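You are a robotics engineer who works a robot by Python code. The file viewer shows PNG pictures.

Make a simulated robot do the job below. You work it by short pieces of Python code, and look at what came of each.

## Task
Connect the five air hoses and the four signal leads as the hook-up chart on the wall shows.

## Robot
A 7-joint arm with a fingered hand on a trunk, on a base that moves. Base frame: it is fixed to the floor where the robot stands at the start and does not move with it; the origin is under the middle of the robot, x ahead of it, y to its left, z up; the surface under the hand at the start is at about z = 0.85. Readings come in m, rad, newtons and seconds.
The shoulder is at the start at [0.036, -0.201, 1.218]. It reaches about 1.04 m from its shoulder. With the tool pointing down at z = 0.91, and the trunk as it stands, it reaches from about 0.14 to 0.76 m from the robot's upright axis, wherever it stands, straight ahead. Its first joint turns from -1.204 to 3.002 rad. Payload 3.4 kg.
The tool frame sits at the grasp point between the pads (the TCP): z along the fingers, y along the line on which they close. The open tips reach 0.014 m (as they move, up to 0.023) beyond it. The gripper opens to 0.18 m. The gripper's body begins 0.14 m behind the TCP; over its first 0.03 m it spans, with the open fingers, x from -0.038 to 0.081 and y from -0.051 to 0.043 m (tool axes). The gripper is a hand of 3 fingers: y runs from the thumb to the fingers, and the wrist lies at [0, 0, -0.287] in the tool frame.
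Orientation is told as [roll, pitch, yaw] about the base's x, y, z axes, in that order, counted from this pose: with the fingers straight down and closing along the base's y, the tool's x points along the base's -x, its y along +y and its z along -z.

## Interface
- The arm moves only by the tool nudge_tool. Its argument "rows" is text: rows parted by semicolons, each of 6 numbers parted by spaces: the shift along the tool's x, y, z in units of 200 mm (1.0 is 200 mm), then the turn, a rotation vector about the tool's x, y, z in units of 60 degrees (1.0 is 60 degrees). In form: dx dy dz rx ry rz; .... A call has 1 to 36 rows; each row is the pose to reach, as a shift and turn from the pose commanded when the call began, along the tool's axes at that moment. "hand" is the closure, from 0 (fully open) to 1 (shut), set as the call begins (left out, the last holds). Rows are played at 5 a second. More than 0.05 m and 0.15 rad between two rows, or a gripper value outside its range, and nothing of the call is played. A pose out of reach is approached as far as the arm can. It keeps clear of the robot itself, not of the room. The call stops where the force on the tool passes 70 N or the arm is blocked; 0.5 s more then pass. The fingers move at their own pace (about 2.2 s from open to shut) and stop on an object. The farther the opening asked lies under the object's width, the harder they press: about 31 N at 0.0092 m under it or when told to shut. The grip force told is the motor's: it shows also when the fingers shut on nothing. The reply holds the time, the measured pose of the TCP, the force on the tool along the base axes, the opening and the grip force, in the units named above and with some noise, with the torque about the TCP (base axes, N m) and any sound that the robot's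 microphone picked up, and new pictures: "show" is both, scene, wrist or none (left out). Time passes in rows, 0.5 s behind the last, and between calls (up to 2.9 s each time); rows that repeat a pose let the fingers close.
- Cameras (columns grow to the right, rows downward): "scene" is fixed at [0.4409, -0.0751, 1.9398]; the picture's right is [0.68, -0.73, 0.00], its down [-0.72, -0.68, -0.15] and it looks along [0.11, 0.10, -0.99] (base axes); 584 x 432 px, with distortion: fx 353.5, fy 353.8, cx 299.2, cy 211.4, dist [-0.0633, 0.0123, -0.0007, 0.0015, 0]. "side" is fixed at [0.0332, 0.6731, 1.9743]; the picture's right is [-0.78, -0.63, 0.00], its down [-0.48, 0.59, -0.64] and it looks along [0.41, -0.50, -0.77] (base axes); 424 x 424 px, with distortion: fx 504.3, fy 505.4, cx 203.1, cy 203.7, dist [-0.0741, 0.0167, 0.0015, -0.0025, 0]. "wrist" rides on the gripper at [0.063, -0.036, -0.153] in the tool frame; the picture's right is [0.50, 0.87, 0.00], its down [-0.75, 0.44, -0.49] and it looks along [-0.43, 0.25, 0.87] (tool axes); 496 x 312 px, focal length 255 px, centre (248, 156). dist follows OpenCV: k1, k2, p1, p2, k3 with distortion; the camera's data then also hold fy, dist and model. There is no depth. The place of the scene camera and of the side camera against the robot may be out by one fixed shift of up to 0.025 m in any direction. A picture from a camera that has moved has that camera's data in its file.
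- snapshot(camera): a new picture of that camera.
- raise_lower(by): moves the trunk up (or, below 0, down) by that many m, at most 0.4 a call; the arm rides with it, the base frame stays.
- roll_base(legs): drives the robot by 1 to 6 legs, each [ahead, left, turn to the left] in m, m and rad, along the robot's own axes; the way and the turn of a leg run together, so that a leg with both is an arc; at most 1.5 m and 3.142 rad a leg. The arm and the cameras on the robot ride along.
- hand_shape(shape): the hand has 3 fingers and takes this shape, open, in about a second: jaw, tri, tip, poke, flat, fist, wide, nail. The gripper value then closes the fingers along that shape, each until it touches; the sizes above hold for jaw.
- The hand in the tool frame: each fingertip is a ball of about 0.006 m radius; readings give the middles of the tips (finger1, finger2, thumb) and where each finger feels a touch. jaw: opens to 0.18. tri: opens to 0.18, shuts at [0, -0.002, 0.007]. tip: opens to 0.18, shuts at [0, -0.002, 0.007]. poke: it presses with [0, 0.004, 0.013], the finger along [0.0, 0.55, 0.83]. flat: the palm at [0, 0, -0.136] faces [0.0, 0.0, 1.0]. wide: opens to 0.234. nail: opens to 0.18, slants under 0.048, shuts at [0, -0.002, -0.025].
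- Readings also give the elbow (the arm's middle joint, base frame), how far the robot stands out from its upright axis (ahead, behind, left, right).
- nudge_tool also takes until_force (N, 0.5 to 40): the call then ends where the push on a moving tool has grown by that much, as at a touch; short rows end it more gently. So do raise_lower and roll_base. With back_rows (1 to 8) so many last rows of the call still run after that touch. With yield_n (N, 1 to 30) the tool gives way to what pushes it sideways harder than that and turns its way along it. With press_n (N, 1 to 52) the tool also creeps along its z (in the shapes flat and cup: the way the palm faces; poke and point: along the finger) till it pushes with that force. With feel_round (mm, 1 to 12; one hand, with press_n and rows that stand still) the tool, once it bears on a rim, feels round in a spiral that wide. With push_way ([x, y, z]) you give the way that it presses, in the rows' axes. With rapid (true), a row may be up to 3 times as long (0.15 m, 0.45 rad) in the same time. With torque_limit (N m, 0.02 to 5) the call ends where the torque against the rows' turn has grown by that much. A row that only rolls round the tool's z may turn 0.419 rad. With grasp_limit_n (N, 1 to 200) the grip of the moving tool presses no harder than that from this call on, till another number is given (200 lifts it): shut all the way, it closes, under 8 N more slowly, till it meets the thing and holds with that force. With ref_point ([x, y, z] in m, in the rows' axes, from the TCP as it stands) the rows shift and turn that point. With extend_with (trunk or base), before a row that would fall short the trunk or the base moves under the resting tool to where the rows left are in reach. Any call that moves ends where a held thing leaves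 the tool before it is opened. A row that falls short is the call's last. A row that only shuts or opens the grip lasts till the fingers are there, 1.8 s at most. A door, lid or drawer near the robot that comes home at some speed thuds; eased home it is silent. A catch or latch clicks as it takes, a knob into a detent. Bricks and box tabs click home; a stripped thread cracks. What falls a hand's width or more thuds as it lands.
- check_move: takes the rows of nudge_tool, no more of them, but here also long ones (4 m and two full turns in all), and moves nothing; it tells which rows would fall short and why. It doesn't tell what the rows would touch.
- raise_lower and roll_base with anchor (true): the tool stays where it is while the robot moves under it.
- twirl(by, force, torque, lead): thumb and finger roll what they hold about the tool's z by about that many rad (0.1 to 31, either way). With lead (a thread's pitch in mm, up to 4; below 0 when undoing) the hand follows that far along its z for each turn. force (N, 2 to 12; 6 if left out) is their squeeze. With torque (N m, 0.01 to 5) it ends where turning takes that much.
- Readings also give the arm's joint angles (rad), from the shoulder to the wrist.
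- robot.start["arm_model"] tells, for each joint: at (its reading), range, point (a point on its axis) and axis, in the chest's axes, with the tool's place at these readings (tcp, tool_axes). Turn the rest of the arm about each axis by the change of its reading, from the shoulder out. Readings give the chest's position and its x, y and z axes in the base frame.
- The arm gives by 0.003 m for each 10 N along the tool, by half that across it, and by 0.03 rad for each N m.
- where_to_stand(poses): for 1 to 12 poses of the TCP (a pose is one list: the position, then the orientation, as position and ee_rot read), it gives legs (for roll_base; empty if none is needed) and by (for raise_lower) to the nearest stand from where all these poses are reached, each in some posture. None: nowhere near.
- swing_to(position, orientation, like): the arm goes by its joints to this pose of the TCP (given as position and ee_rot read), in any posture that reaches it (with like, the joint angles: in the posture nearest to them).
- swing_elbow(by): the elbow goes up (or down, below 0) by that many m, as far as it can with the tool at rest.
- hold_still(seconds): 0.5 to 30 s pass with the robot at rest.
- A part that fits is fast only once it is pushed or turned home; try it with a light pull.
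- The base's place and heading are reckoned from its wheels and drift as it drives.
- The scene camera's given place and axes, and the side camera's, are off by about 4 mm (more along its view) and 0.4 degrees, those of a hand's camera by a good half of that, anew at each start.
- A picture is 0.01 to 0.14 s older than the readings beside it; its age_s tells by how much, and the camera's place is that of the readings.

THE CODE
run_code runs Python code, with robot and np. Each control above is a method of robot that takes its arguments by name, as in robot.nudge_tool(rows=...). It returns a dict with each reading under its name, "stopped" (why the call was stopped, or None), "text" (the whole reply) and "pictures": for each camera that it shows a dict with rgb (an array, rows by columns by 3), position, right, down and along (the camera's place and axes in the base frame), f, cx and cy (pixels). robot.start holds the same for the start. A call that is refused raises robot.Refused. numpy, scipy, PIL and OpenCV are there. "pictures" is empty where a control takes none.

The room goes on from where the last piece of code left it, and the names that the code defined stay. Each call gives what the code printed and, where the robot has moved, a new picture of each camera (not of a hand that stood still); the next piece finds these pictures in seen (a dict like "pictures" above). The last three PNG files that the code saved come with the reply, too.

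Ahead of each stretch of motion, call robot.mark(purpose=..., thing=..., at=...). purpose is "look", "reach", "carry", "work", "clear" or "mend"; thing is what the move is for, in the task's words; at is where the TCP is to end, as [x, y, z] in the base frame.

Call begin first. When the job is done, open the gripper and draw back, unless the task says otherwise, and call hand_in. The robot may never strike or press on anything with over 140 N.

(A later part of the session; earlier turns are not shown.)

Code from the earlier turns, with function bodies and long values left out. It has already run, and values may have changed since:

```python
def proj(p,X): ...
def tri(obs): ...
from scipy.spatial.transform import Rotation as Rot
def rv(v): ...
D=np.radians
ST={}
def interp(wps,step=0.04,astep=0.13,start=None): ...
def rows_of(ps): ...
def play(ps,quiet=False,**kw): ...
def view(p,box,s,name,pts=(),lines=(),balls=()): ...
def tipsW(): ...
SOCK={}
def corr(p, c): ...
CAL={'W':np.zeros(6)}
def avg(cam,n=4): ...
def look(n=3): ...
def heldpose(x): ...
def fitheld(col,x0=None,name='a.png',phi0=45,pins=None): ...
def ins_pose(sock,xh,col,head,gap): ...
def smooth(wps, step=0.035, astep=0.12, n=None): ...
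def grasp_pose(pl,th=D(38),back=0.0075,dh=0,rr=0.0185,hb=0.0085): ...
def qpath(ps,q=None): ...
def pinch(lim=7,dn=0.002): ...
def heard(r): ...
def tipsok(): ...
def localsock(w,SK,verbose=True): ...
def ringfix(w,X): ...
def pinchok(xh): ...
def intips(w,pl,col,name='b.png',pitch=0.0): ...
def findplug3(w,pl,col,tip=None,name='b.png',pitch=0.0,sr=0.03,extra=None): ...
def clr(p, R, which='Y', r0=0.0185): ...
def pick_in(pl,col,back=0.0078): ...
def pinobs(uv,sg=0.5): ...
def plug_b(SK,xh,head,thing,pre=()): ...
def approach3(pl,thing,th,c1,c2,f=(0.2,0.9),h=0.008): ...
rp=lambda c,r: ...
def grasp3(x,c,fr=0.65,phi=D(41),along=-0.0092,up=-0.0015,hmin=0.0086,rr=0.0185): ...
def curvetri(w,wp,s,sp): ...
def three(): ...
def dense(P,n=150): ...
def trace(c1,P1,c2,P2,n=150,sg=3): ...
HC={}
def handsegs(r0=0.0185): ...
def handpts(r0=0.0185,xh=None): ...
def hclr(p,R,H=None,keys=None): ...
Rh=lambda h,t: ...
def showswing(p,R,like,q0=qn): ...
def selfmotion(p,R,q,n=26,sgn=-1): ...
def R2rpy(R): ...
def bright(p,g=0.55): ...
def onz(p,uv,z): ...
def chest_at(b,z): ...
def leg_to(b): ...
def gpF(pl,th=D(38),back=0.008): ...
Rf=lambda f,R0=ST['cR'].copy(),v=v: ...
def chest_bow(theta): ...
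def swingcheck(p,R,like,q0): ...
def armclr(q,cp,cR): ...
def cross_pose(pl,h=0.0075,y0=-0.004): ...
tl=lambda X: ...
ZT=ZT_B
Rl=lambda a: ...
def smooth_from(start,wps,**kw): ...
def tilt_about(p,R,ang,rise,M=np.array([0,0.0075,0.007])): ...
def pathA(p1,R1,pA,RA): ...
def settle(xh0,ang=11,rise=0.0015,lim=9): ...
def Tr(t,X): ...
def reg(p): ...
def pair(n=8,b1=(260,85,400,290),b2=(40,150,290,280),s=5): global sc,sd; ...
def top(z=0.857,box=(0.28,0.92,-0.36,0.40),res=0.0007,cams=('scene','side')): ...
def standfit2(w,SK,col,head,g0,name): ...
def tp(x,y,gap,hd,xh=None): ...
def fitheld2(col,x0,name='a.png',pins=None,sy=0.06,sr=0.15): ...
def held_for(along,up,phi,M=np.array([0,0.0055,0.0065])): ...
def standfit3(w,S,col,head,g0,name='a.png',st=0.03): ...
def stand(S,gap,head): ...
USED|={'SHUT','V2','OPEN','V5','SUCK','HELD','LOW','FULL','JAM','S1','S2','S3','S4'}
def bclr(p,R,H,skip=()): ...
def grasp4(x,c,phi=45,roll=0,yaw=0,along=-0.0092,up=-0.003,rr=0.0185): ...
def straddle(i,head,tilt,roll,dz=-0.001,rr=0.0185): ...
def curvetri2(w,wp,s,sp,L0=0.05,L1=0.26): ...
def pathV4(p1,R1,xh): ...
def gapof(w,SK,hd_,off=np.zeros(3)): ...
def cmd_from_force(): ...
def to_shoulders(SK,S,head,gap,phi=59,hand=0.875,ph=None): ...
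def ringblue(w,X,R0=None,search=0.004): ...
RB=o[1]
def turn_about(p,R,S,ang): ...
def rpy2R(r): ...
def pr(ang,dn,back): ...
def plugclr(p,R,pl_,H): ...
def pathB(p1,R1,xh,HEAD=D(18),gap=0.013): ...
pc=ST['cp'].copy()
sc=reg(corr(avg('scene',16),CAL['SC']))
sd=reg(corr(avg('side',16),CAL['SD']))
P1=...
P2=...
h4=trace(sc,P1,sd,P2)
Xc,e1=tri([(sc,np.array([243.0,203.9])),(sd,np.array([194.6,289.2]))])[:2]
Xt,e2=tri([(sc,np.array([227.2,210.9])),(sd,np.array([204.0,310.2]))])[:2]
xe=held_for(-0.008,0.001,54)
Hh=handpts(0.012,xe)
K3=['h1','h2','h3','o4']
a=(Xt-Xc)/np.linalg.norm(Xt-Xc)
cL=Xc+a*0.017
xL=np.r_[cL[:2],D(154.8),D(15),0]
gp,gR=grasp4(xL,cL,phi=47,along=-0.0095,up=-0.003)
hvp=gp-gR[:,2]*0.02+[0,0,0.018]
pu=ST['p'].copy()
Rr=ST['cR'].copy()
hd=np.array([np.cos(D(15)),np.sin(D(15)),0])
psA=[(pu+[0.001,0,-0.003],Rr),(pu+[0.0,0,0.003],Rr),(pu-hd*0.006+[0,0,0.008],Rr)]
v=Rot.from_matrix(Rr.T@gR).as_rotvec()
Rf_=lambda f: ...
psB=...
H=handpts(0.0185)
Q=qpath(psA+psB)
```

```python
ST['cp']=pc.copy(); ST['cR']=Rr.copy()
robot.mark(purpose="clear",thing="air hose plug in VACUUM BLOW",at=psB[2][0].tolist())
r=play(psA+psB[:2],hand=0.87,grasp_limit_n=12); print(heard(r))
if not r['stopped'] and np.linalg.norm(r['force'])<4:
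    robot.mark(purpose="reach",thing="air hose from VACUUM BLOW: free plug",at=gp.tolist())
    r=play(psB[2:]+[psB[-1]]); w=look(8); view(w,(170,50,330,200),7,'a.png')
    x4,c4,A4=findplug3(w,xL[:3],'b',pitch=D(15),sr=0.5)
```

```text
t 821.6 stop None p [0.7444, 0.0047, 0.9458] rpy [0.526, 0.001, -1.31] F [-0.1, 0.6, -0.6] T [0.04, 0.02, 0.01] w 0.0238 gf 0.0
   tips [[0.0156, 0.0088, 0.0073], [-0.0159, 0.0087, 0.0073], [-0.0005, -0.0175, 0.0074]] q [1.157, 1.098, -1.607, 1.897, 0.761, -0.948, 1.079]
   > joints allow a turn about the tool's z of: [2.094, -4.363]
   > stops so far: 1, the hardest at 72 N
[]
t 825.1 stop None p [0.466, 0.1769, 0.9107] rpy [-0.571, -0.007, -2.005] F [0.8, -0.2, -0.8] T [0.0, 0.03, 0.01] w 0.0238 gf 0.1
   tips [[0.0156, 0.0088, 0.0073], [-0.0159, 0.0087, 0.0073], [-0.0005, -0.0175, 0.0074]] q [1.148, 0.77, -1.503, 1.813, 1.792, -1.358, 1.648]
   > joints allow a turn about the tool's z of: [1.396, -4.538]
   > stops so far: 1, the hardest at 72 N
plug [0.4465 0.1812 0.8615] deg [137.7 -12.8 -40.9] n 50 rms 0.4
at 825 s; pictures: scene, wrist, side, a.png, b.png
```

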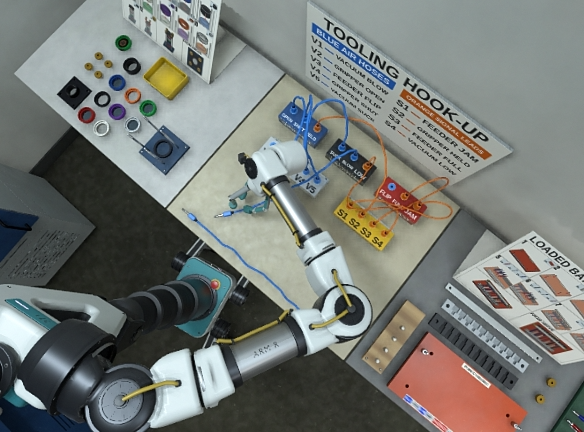

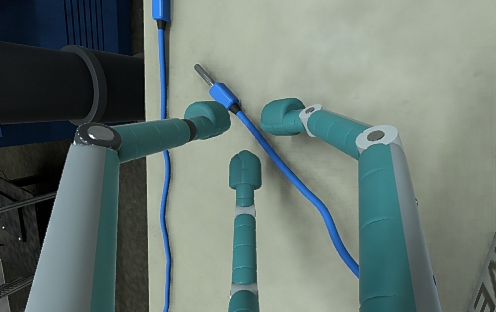

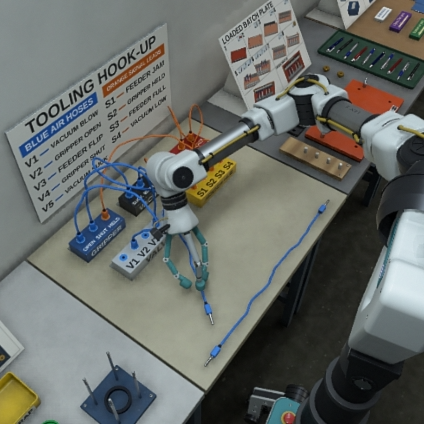

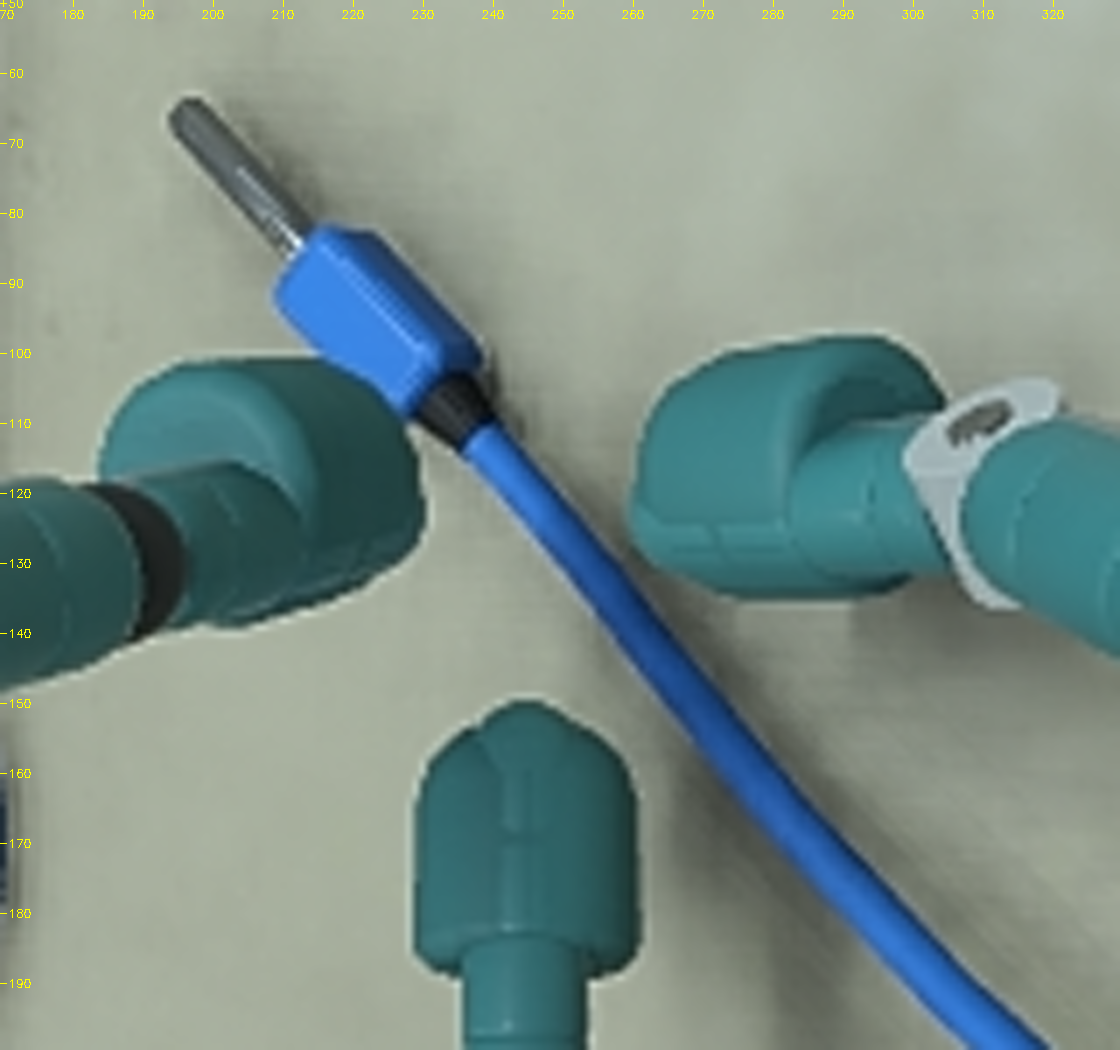

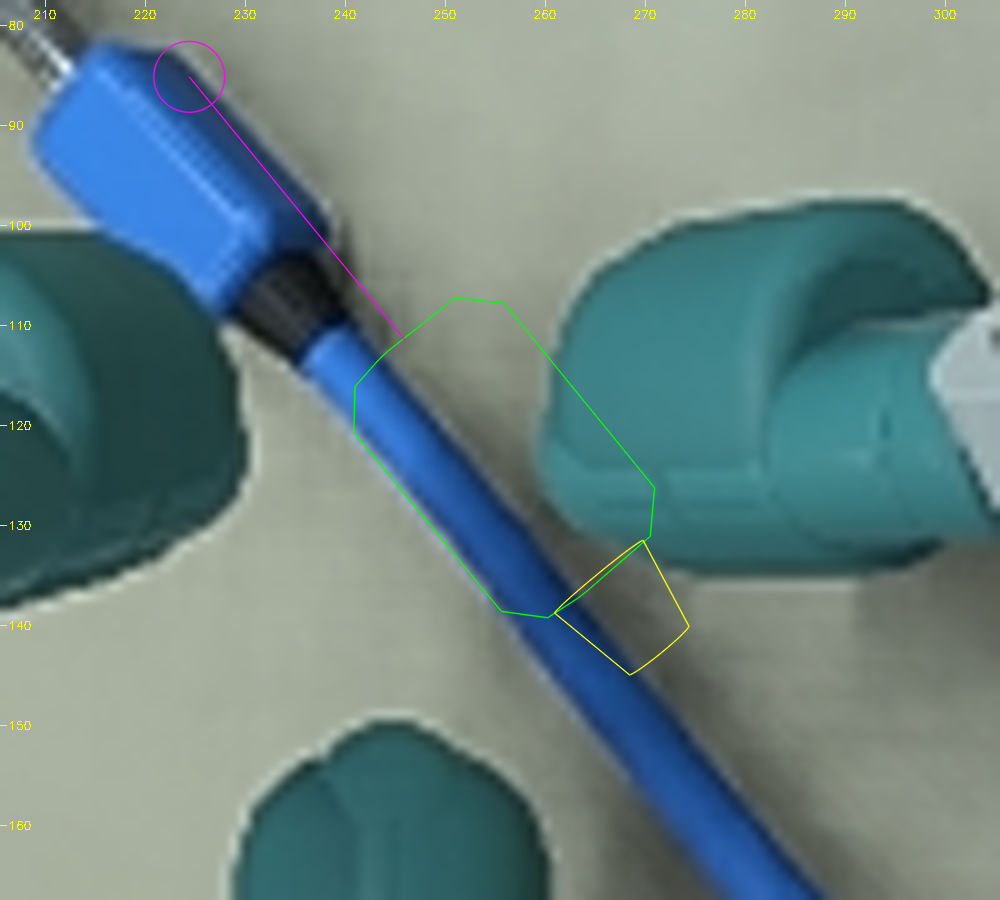

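```python
X0=onz(w,np.array([223.,95.]),ZT+0.009); Xp=onz(w,np.array([197.,66.8]),ZT+0.005); h0=np.arctan2(*(Xp-X0)[[1,0]]); print(X0,Xp,np.degrees(h0))
x4,c4,A4=findplug3(w,np.r_[X0[:2],h0],'b',tip=np.array([197.,66.8]),pitch=D(5),sr=0.5,name='c.png')
pair(12,b1=(200,85,400,250),b2=(40,130,290,340))
```

```text
[0.40878009 0.19947903 0.8596    ] [0.37314862 0.22058329 0.8556    ] 149.36204853077504
plug [0.4087 0.1983 0.8586] deg [147.9   3.4   5. ] n 128 rms 0.24
at 825 s; pictures: c.png, a.png, b.png
```

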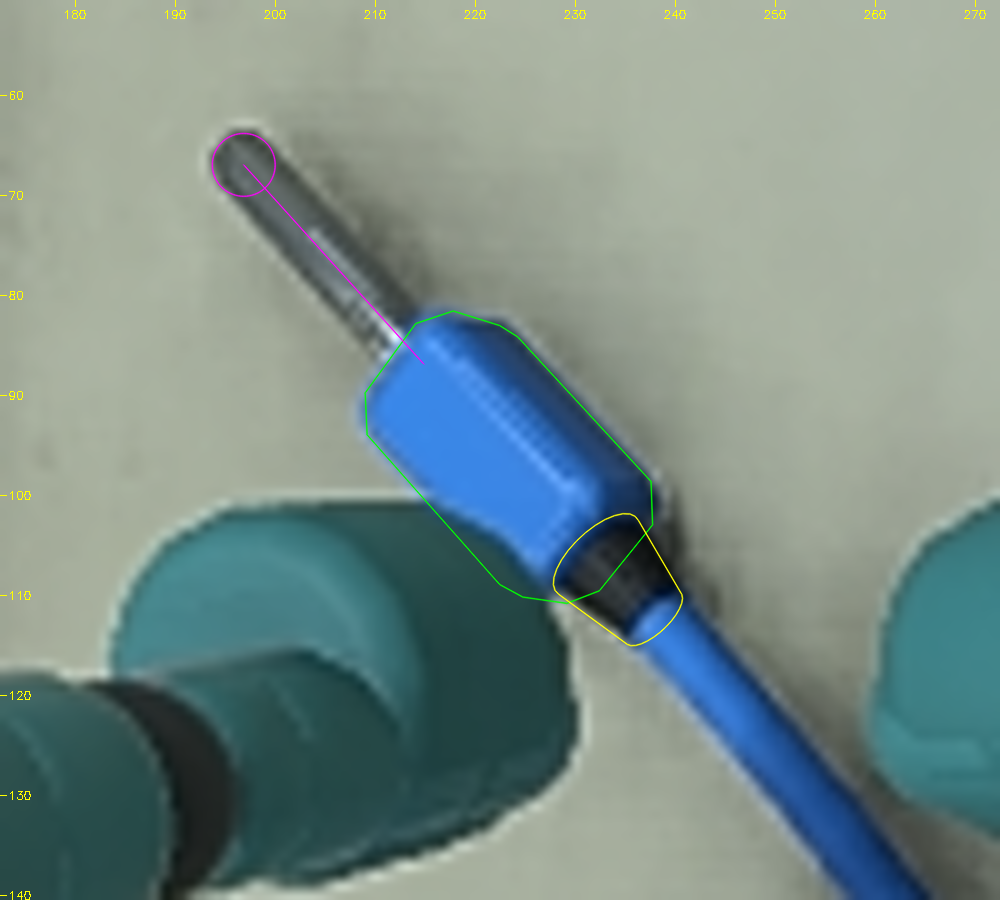

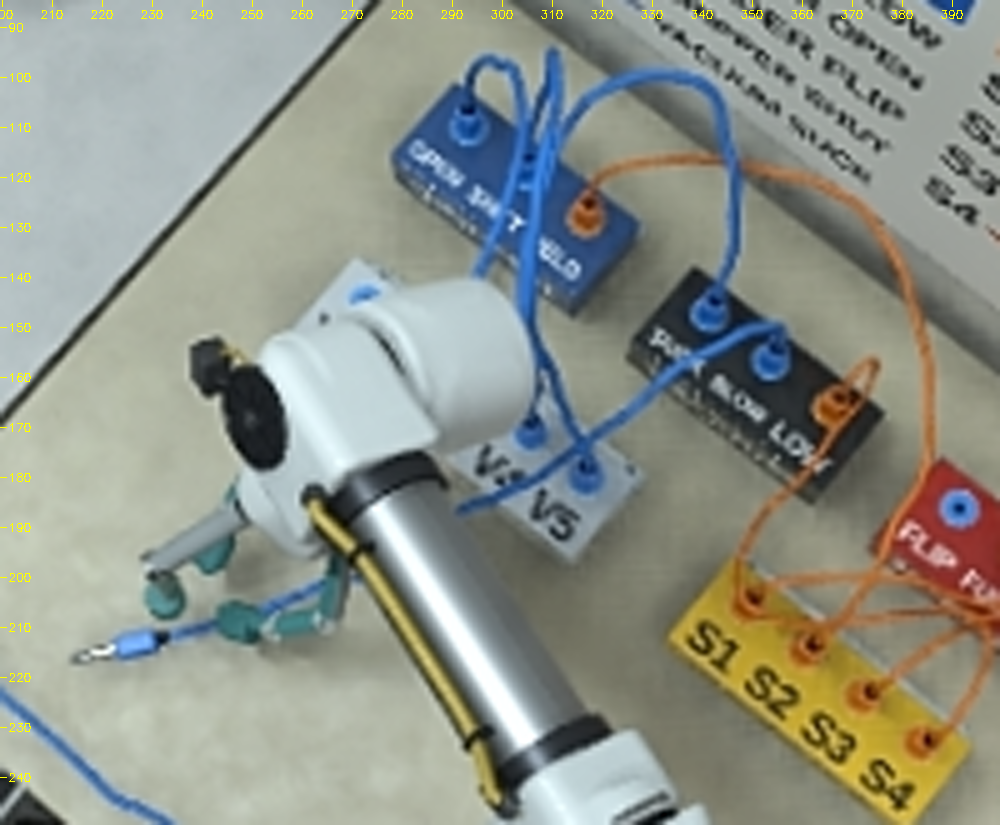

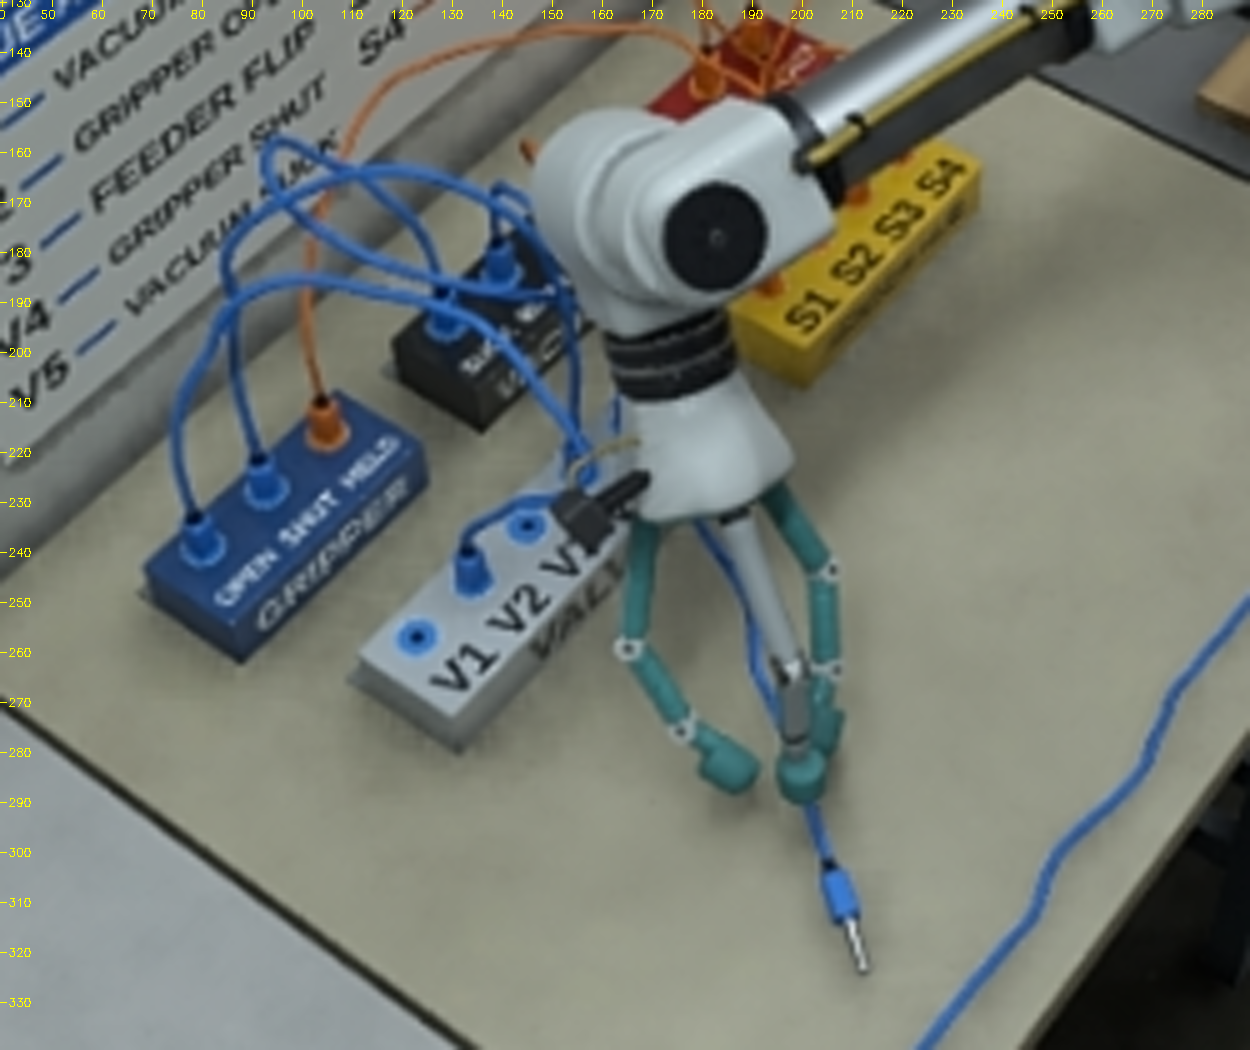

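```python
pl=np.r_[c4[:2],x4[2]]; gp,gR=grasp_pose(pl,D(38),0.008); p1,R1=tilt_about(gp,gR,D(11),0.0015); xe=held_for(-0.008,0.001,51); HEAD=D(-40)
def pathV1(p1,R1,xh,HEAD=D(-40),gap=0.013):
    pe,Re=ins_pose(SOCK['V1'],xh,'b',HEAD,gap); v=Rot.from_matrix(R1.T@Re).as_rotvec(); Rf_=lambda f:R1@rv(v*f)
    return smooth_from((p1,R1),[(p1+[0.006,-0.003,0.08],Rf_(0.1)),(np.array([0.45,0.15,1.07]),Rf_(0.55)),(np.array([0.51,0.17,1.13]),Rf_(0.85)),(np.array([0.57,0.27,1.11]),Re),(pe+[-0.025,0.025,0.05],Re),(pe,Re)],step=0.03)
ps=pathV1(p1,R1,xe); Q=qpath(ps); Hh=handpts(0.012,xe); c,A=heldpose(xe); K3=['h1','h2','h3','o4']
print({k:v for k,v in hclr(p1,R1,Hh,K3).items()})
for (p,R),(q,e,m,el) in zip(ps,Q):
    Pw=p+Hh[0][:,:3]@R.T
    print(p.round(3),'hose dir',(-R@A[:,0]).round(2),'low',round((Pw[:,2]-Hh[0][:,3]).min()-ZT,3),'d',round(np.linalg.norm(p-[0.807,0.028,0.95]),3),q.round(2),round(e,4),min(hclr(p,R,Hh,K3).values()),bclr(p,R,Hh))
print(robot.check_move(rows=rows_of([(gp,gR),(p1,R1)]+ps))['text'][:200])
```

```text
{'h1': (25, 'wrist'), 'h2': (26, 'wrist'), 'h3': (14, 'wrist'), 'o4': (162, 'wrist')}
[0.418 0.192 0.886] hose dir [ 0.84 -0.53  0.07] low 0.015 d 0.427 [ 1.    0.79 -1.44  1.73  1.98 -1.28  1.55] 0.0 (22, 'wrist') {}
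[0.422 0.189 0.915] hose dir [ 0.83 -0.53  0.16] low 0.043 d 0.419 [ 1.06  0.84 -1.45  1.86  1.91 -1.27  1.69] 0.0 (45, 'palm') {}
[0.428 0.185 0.942] hose dir [ 0.81 -0.52  0.27] low 0.066 d 0.411 [ 1.13  0.87 -1.47  1.98  1.82 -1.28  1.83] 0.0 (67, 'palm') {}
[0.434 0.182 0.967] hose dir [ 0.78 -0.51  0.38] low 0.085 d 0.404 [ 1.21  0.88 -1.49  2.08  1.74 -1.31  1.97] 0.0 (76, 'f1p') {}
[0.442 0.18  0.989] hose dir [ 0.73 -0.49  0.48] low 0.103 d 0.397 [ 1.29  0.88 -1.52  2.15  1.68 -1.34  2.09] 0.0 (80, 'f1p') {}
[0.451 0.179 1.009] hose dir [ 0.68 -0.46  0.58] low 0.118 d 0.392 [ 1.38  0.85 -1.56  2.21  1.62 -1.39  2.2 ] 0.0 (87, 'f1p') {}
[0.46  0.18  1.028] hose dir [ 0.62 -0.42  0.67] low 0.133 d 0.386 [ 1.47  0.82 -1.62  2.25  1.58 -1.43  2.31] 0.0 (96, 'f1m') {}
[0.471 0.182 1.044] hose dir [ 0.55 -0.38  0.75] low 0.145 d 0.381 [ 1.57  0.76 -1.69  2.27  1.54 -1.46  2.4 ] 0.0 (95, 'f1b') {}
[0.484 0.186 1.058] hose dir [ 0.47 -0.33  0.82] low 0.156 d 0.376 [ 1.67  0.69 -1.77  2.28  1.51 -1.49  2.48] 0.0 (92, 'f1b') {}
[0.498 0.193 1.069] hose dir [ 0.39 -0.27  0.88] low 0.165 d 0.37 [ 1.75  0.61 -1.84  2.26  1.49 -1.52  2.55] 0.0 (88, 'f1b') {}
[0.515 0.202 1.076] hose dir [ 0.3  -0.21  0.93] low 0.171 d 0.363 [ 1.81  0.51 -1.91  2.23  1.47 -1.54  2.62] 0.0 (85, 'f1b') {}
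[0.535 0.214 1.078] hose dir [ 0.21 -0.15  0.96] low 0.172 d 0.353 [ 1.84  0.41 -1.97  2.16  1.43 -1.57  2.66] 0.0 (74, 'plug') {}
[0.559 0.229 1.071] hose dir [ 0.13 -0.09  0.99] low 0.165 d 0.341 [ 1.83  0.31 -2.01  2.08  1.38 -1.61  2.69] 0.0 (61, 'pin') {}
[0.581 0.241 1.057] hose dir [ 0.07 -0.05  1.  ] low 0.151 d 0.328 [ 1.78  0.25 -2.04  1.98  1.33 -1.63  2.69] 0.0 (55, 'pin') {}
[0.601 0.249 1.038] hose dir [ 0.04 -0.03  1.  ] low 0.132 d 0.315 [ 1.72  0.21 -2.06  1.89  1.26 -1.66  2.67] 0.0 (50, 'f2b') {}
[0.618 0.253 1.016] hose dir [ 0.01 -0.01  1.  ] low 0.11 d 0.301 [ 1.65  0.19 -2.06  1.81  1.19 -1.67  2.64] 0.0 (43, 'f2b') {}
[0.634 0.253 0.991] hose dir [ 0. -0.  1.] low 0.086 d 0.286 [ 1.57  0.19 -2.05  1.74  1.11 -1.67  2.6 ] 0.0 (34, 'f2b') {}
[0.648 0.247 0.967] hose dir [ 0. -0.  1.] low 0.062 d 0.271 [ 1.49  0.2  -2.03  1.67  1.03 -1.67  2.56] 0.0 (23, 'f2b') {}
[0.654 0.242 0.955] hose dir [ 0. -0.  1.] low 0.05 d 0.263 [ 1.45  0.21 -2.01  1.65  0.99 -1.67  2.53] 0.0 (16, 'f2b') {'V': (11, 'pin')}
every row is in reach
fingertips at the last pose, as now bent (base frame): [[0.675, 0.246, 0.954], [0.654, 0.222, 0.954], [0.648, 0.247, 0.937]]
at 825 s; pictures: scene, wrist, side
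```

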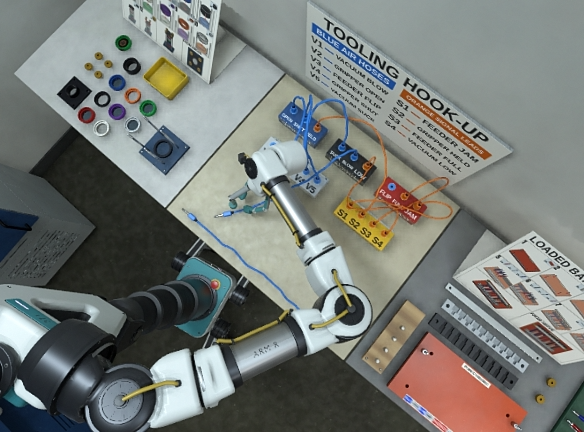

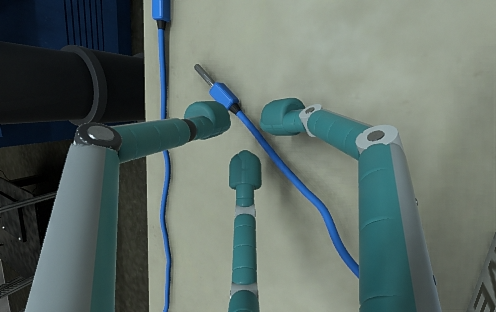

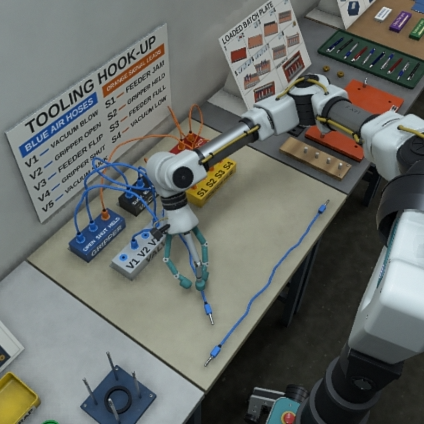

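```python
robot.mark(purpose="reach",thing="air hose from VACUUM BLOW: free plug",at=gp.tolist())
ps=smooth([(gp-gR[:,2]*0.03+[0,0,0.008],gR),(gp-gR[:,2]*0.010,gR)],step=0.014)
ps+=interp([(gp+[0,0,0.002],gR,0.005),(gp-[0,0,0.0035],gR,0.003)],start=ps[-1])
r=play(ps); w=look(); print('tips h',[round(float(t[2]-ZT)*1e3,1) for t in tipsW()]); pl,T=intips(w,pl,'b',pitch=D(2)); xh0=None
if tipsok() and -0.0118<T[:2,0].mean()<-0.0078 and abs(T[:2,1].mean())<0.003:
    w=pinch(); xh0=fitheld('b',phi0=41); c,A=heldpose(xh0); T=(np.array(ST['r']['fingertips'])-c)@A
    if pinchok(xh0) and T[:2,0].mean()<-0.0045:
        robot.mark(purpose='carry',thing='air hose from VACUUM BLOW: plug to V1',at=ins_pose(SOCK['V1'],xe,'b',HEAD,0.013)[0].tolist())
        xh1=settle(xh0)
    else: print('POOR PINCH')
else: print('NOT PINCHED')
```

```text
t 827.7 stop None p [0.4164, 0.1929, 0.8678] rpy [-0.656, 0.003, -2.129] F [1.1, -1.3, 5.2] T [-0.02, -0.01, 0.02] w 0.023 gf 0.1
   tips [[0.0145, 0.0078, 0.0073], [-0.0155, 0.0078, 0.0071], [-0.0005, -0.0175, 0.0074]] q [1.037, 0.796, -1.529, 1.862, 1.768, -1.187, 1.723]
   > touch: [[0.0131, 0.0113, 0.0142], [-0.0128, 0.0101, 0.0136], -]
   > joints allow a turn about the tool's z of: [1.222, -4.712]
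   > stops so far: 1, the hardest at 72 N
tips h [8.7, 8.9, 24.1]
plug [0.4089 0.1971 0.8577] deg [ 1.471e+02 -4.000e-01  1.000e-01] n 150 rms 0.22
tips in plug frame [[-11.0, -15.7, 1.7], [-11.6, 14.3, 1.8], [9.0, -0.3, 16.9]]
t 829.0 stop None p [0.4163, 0.1928, 0.865] rpy [-0.66, 0.002, -2.13] F [0.8, 0.1, 7.7] T [0.06, 0.13, 0.0] w 0.0146 gf 7.2
   tips [[0.012, 0.0054, 0.007], [-0.0106, 0.0037, 0.0067], [0.0002, -0.0121, 0.0063]] q [1.033, 0.792, -1.529, 1.855, 1.773, -1.187, 1.716]
   > mean force: [0.38, -0.72, 6.86]
   > touch: [[0.0072, 0.0051, 0.0065], [-0.0072, 0.0048, 0.0061], [0.0, -0.0135, 0.0135]]
   > joints allow a turn about the tool's z of: [1.222, -4.712]
   > stops so far: 1, the hardest at 72 N
tips h [6.8, 8.0, 18.0]
held: phi 38.7 yaw 0.7 roll 1.1 sd [2.6 0.9 1.6] tips in plug frame mm [[-7.6, -11.3, -0.8], [-6.1, 11.3, 0.1], [5.8, 0.5, 10.5]] n 57 19 rms 0.67
t 830.2 stop None p [0.4171, 0.192, 0.8655] rpy [-0.854, 0.0, -2.13] F [0.2, -0.5, 1.1] T [-0.01, 0.01, -0.01] w 0.0126 gf 9.2
   tips [[0.0105, 0.0037, 0.0067], [-0.0106, 0.005, 0.0067], [0.0003, -0.0081, 0.0051]] q [0.977, 0.757, -1.454, 1.66, 1.995, -1.271, 1.496]
   > touch: [[0.0067, 0.0042, 0.0072], [-0.0068, 0.0036, 0.0072], [-0.0001, -0.0048, 0.0083]]
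   > joints allow a turn about the tool's z of: [1.571, -4.538]
   > stops so far: 1, the hardest at 72 N
held: phi 48.1 yaw 1.3 roll 0.1 sd [1.7 0.4 0.8] tips in plug frame mm [[-8.0, -10.6, 1.9], [-8.4, 10.6, 0.9], [-1.1, -0.5, 11.8]] n 44 22 rms 0.97
[[ 0.0105  0.0037  0.0067]
 [-0.0106  0.005   0.0067]
 [ 0.0003 -0.0081  0.0051]] tips h [9.4, 8.4, 19.4]
at 830 s; pictures: scene, wrist, side, b.png, a.png, c.png
```

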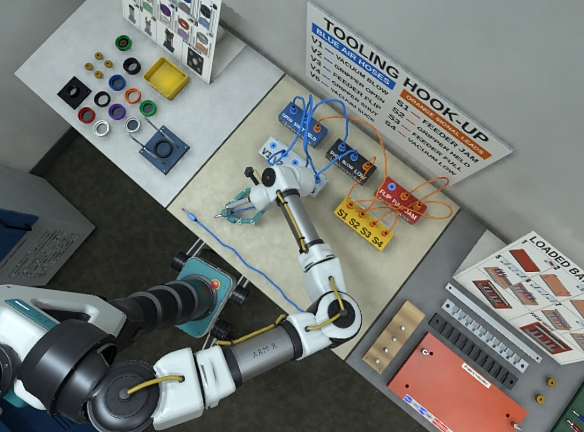

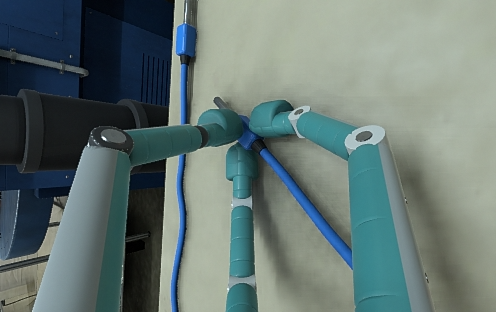

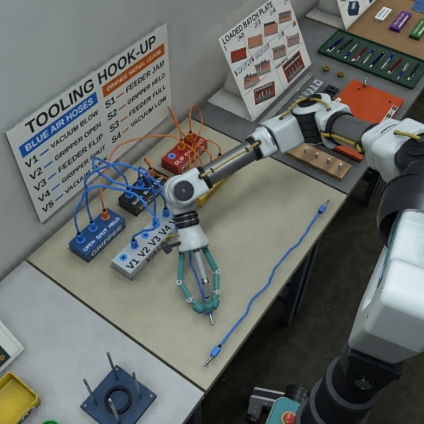

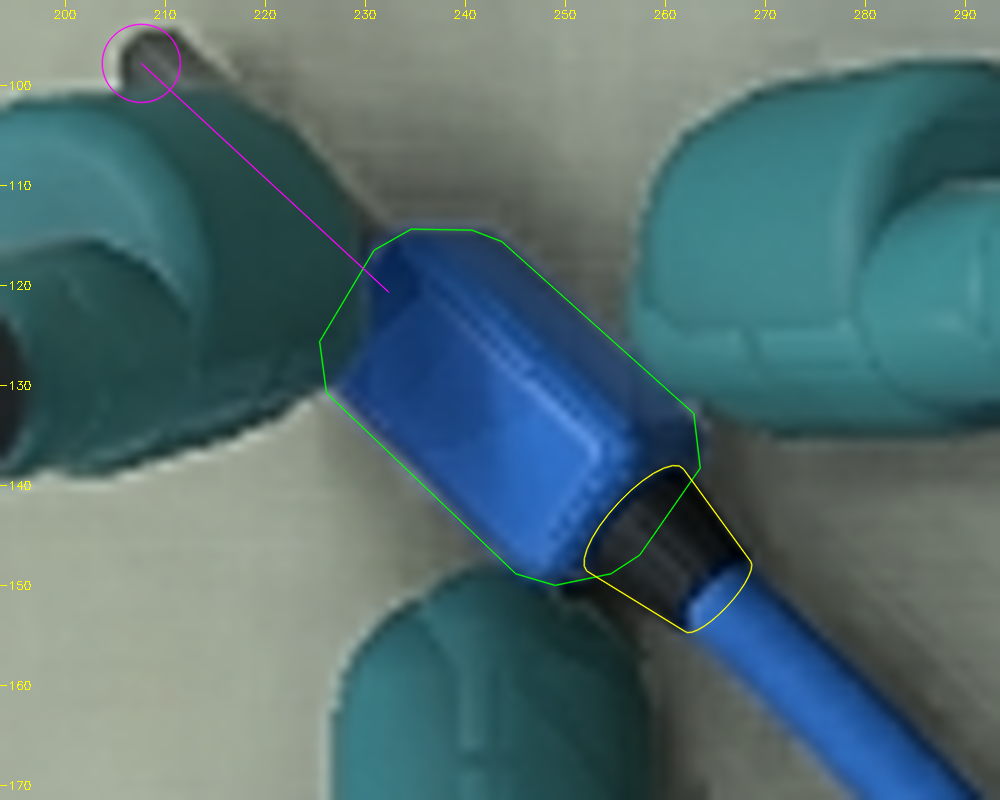

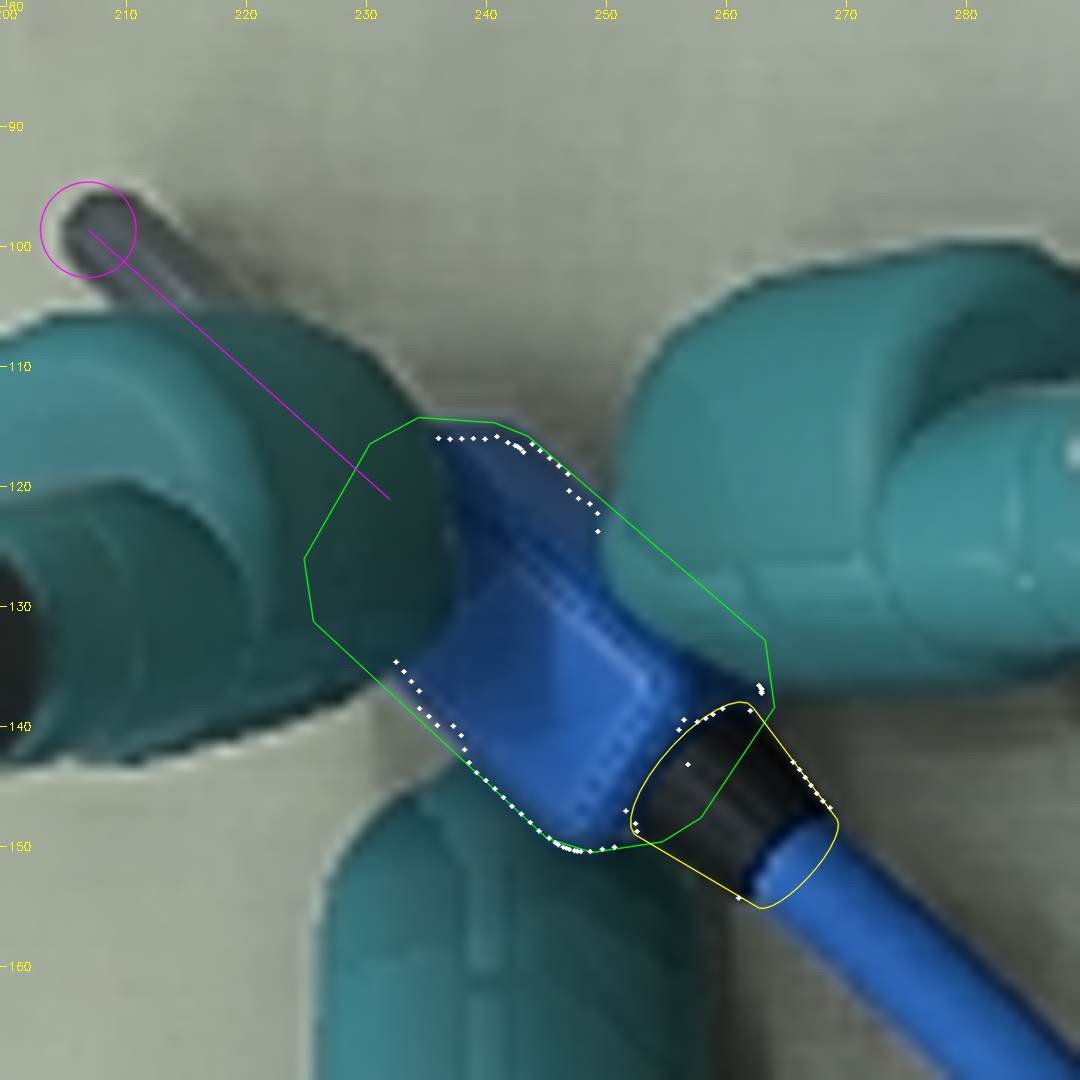

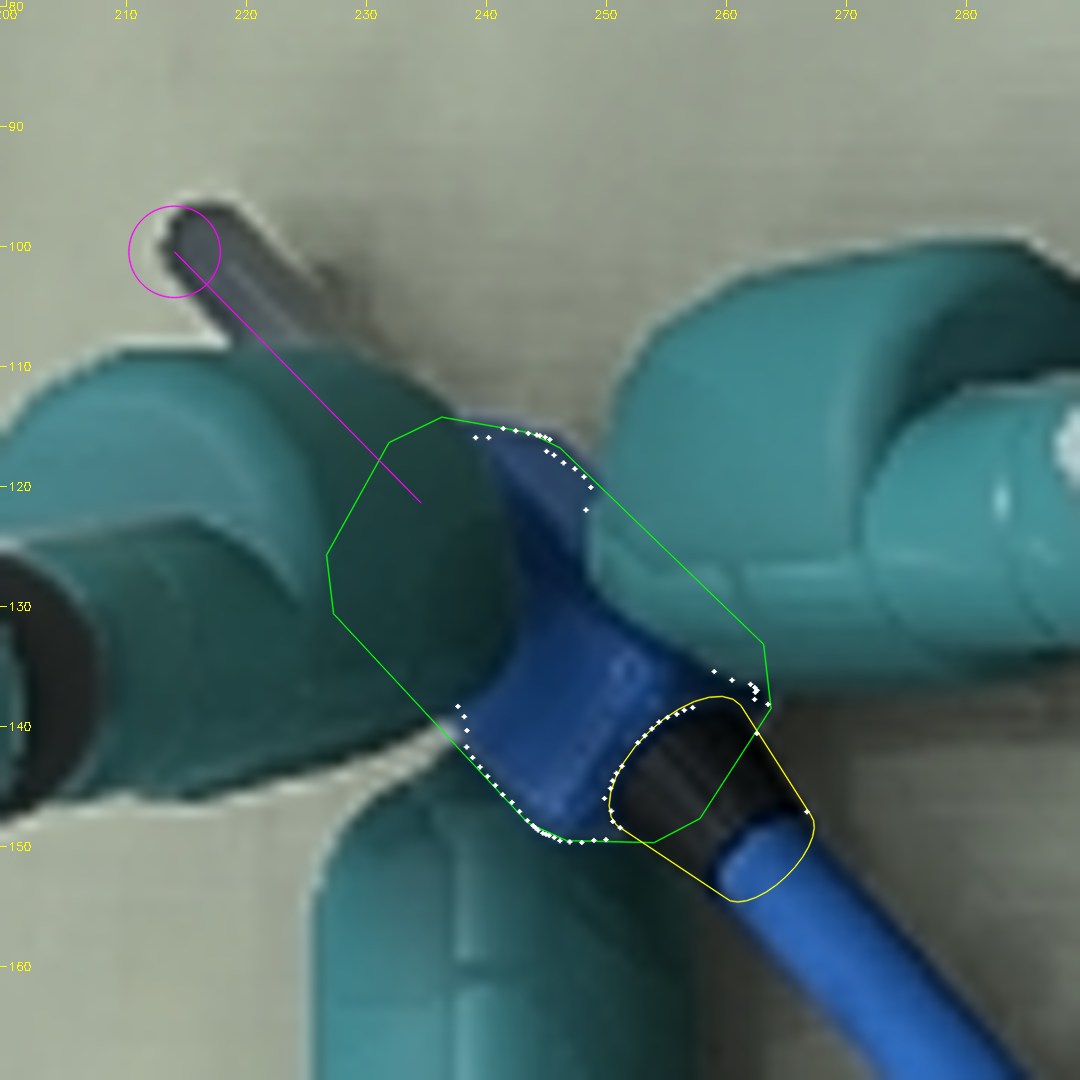

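```python
xa=xh1.copy(); xa[3]=D(50); xa[4:]=0
ps=pathV1(ST['cp'].copy(),ST['cR'].copy(),xa,HEAD)
t=robot.check_move(rows=rows_of(ps))['text']; print(t[:60])
if t.startswith('every row'):
    r=play(ps+[ps[-1]],grasp_limit_n=11); w=look(8); xh2=fitheld2('b',xa,name='a.png')
    view(w,(150,40,350,200),6,'b.png',pts=[SOCK[n] for n in ('V1','V2','V3')])
```

```text
every row is in reach
fingertips at the last pose, as now be
t 834.6 stop None p [0.6535, 0.2432, 0.9527] rpy [0.699, -0.003, -2.269] F [-0.5, 0.7, 0.0] T [0.0, -0.01, 0.0] w 0.011 gf 11.0
   tips [[0.0118, 0.0056, 0.0067], [-0.0111, 0.0048, 0.0069], [-0.0001, -0.0074, 0.0061]] q [1.489, 0.178, -2.073, 1.649, 1.025, -1.649, 2.574]
   > touch: [[0.0073, 0.0059, 0.0068], [-0.0069, 0.0053, 0.0066], [-0.0002, -0.0032, 0.0085]]
   > joints allow a turn about the tool's z of: [0.873, -5.585]
   > stops so far: 1, the hardest at 72 N
held: phi 48.2 yaw 0.7 roll -1.0 sd [1.1 0.6 2.9] tips [[-7.5, -11.5, 0.6], [-6.5, 11.4, 1.5], [0.9, 0.1, 10.9]] n 45 47 rms 0.33
at 835 s; pictures: scene, wrist, side, a.png, b.png
```

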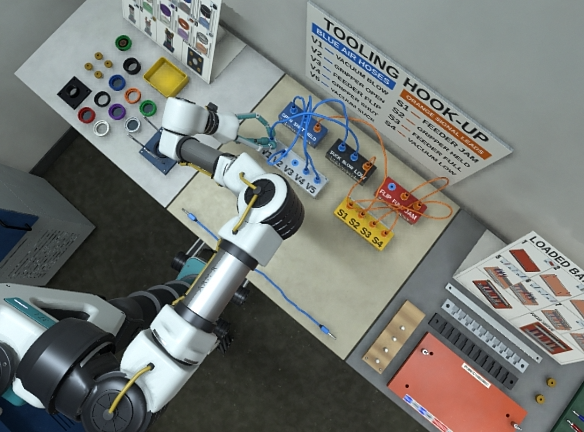

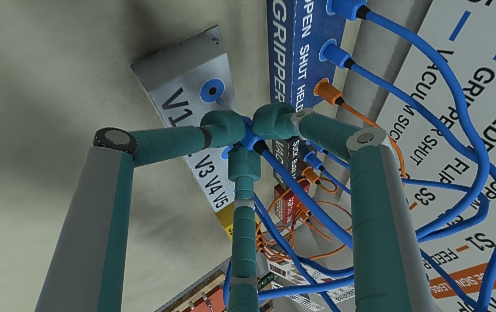

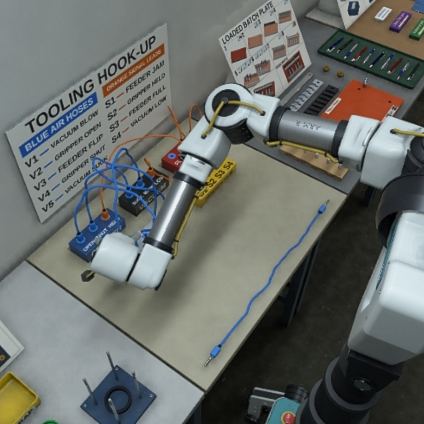

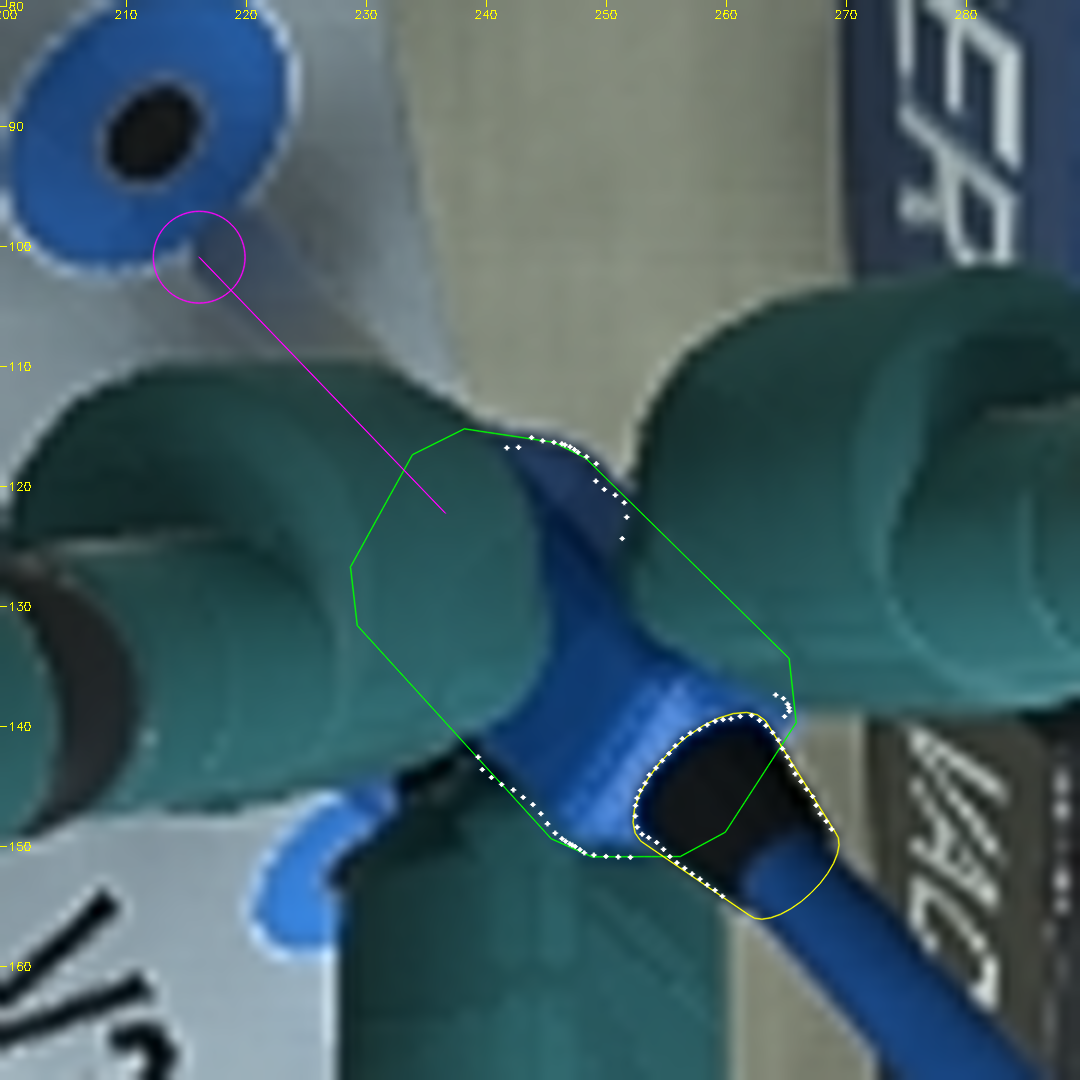

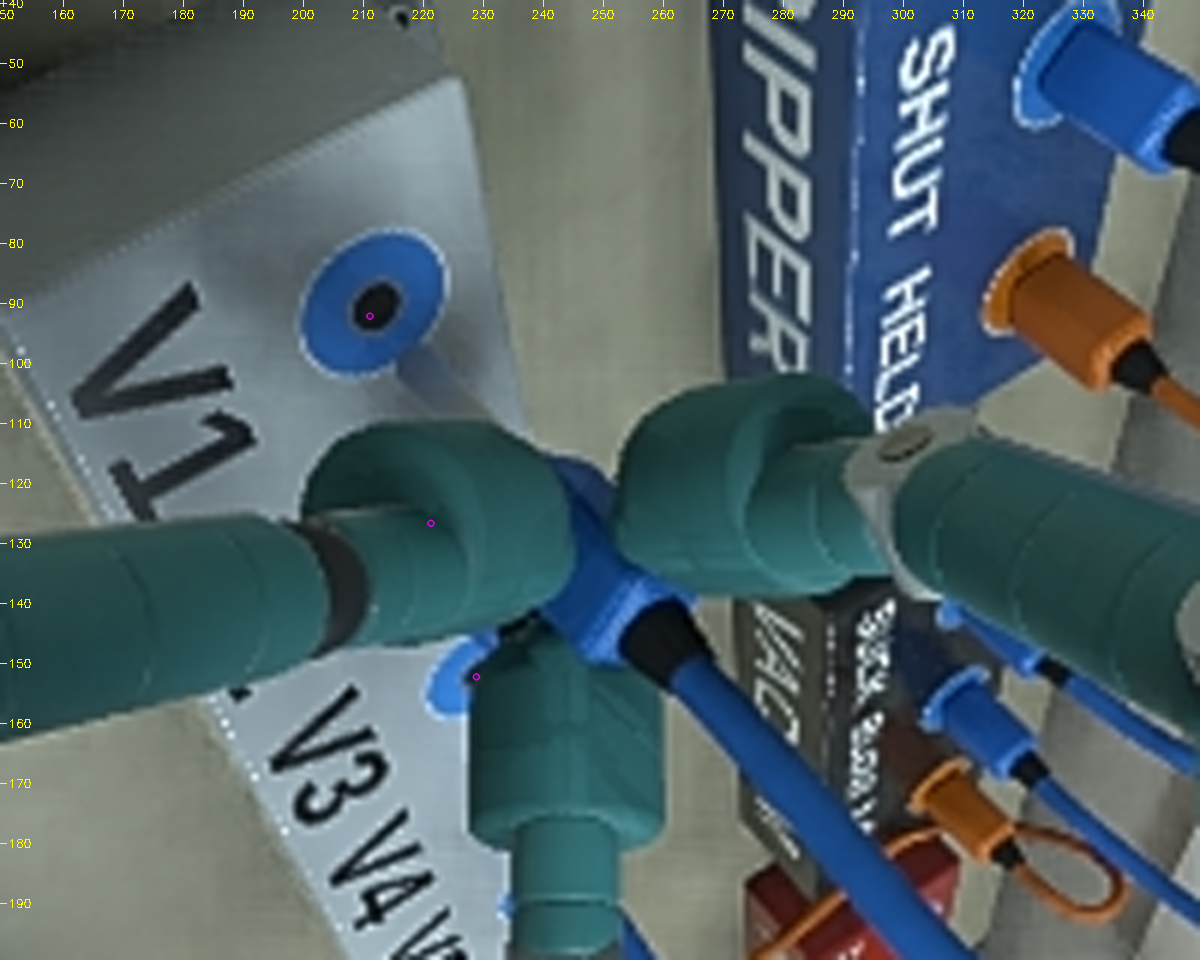

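```python
w=look(16); q=dict(w); im=w['rgb'].astype(float); q['rgb']=np.clip((im-40)*2.2,0,255).astype(np.uint8); view(q,(198,76,240,115),25,'c.png')
ob=ringblue(w,SOCK['V1']+[0.001,0.001,0],RB); print(ob,(ob[0]-SOCK['V1'])*1e3,RB); print(ringblue(w,ob[0]))
o=ringfix(w,ob[0]); print((o[0]-SOCK['V1'])*1e3,o[1]); print((localsock(w,'V1')-SOCK['V1'])*1e3); print(proj(w,ob[0]))
```

```text
(array([0.66242921, 0.2373355 , 0.88927096]), np.float64(0.010828397875627678), 91) [0.99094351 1.24923823 0.        ] 0.010827899922719519
(array([0.6624166 , 0.23733573, 0.88927096]), np.float64(0.01083330921586555), 93)
[1.13524955 0.77499732 0.        ] 27
[0. 0. 0.]
[211.96526945  90.51226208]
at 835 s; pictures: c.png
```

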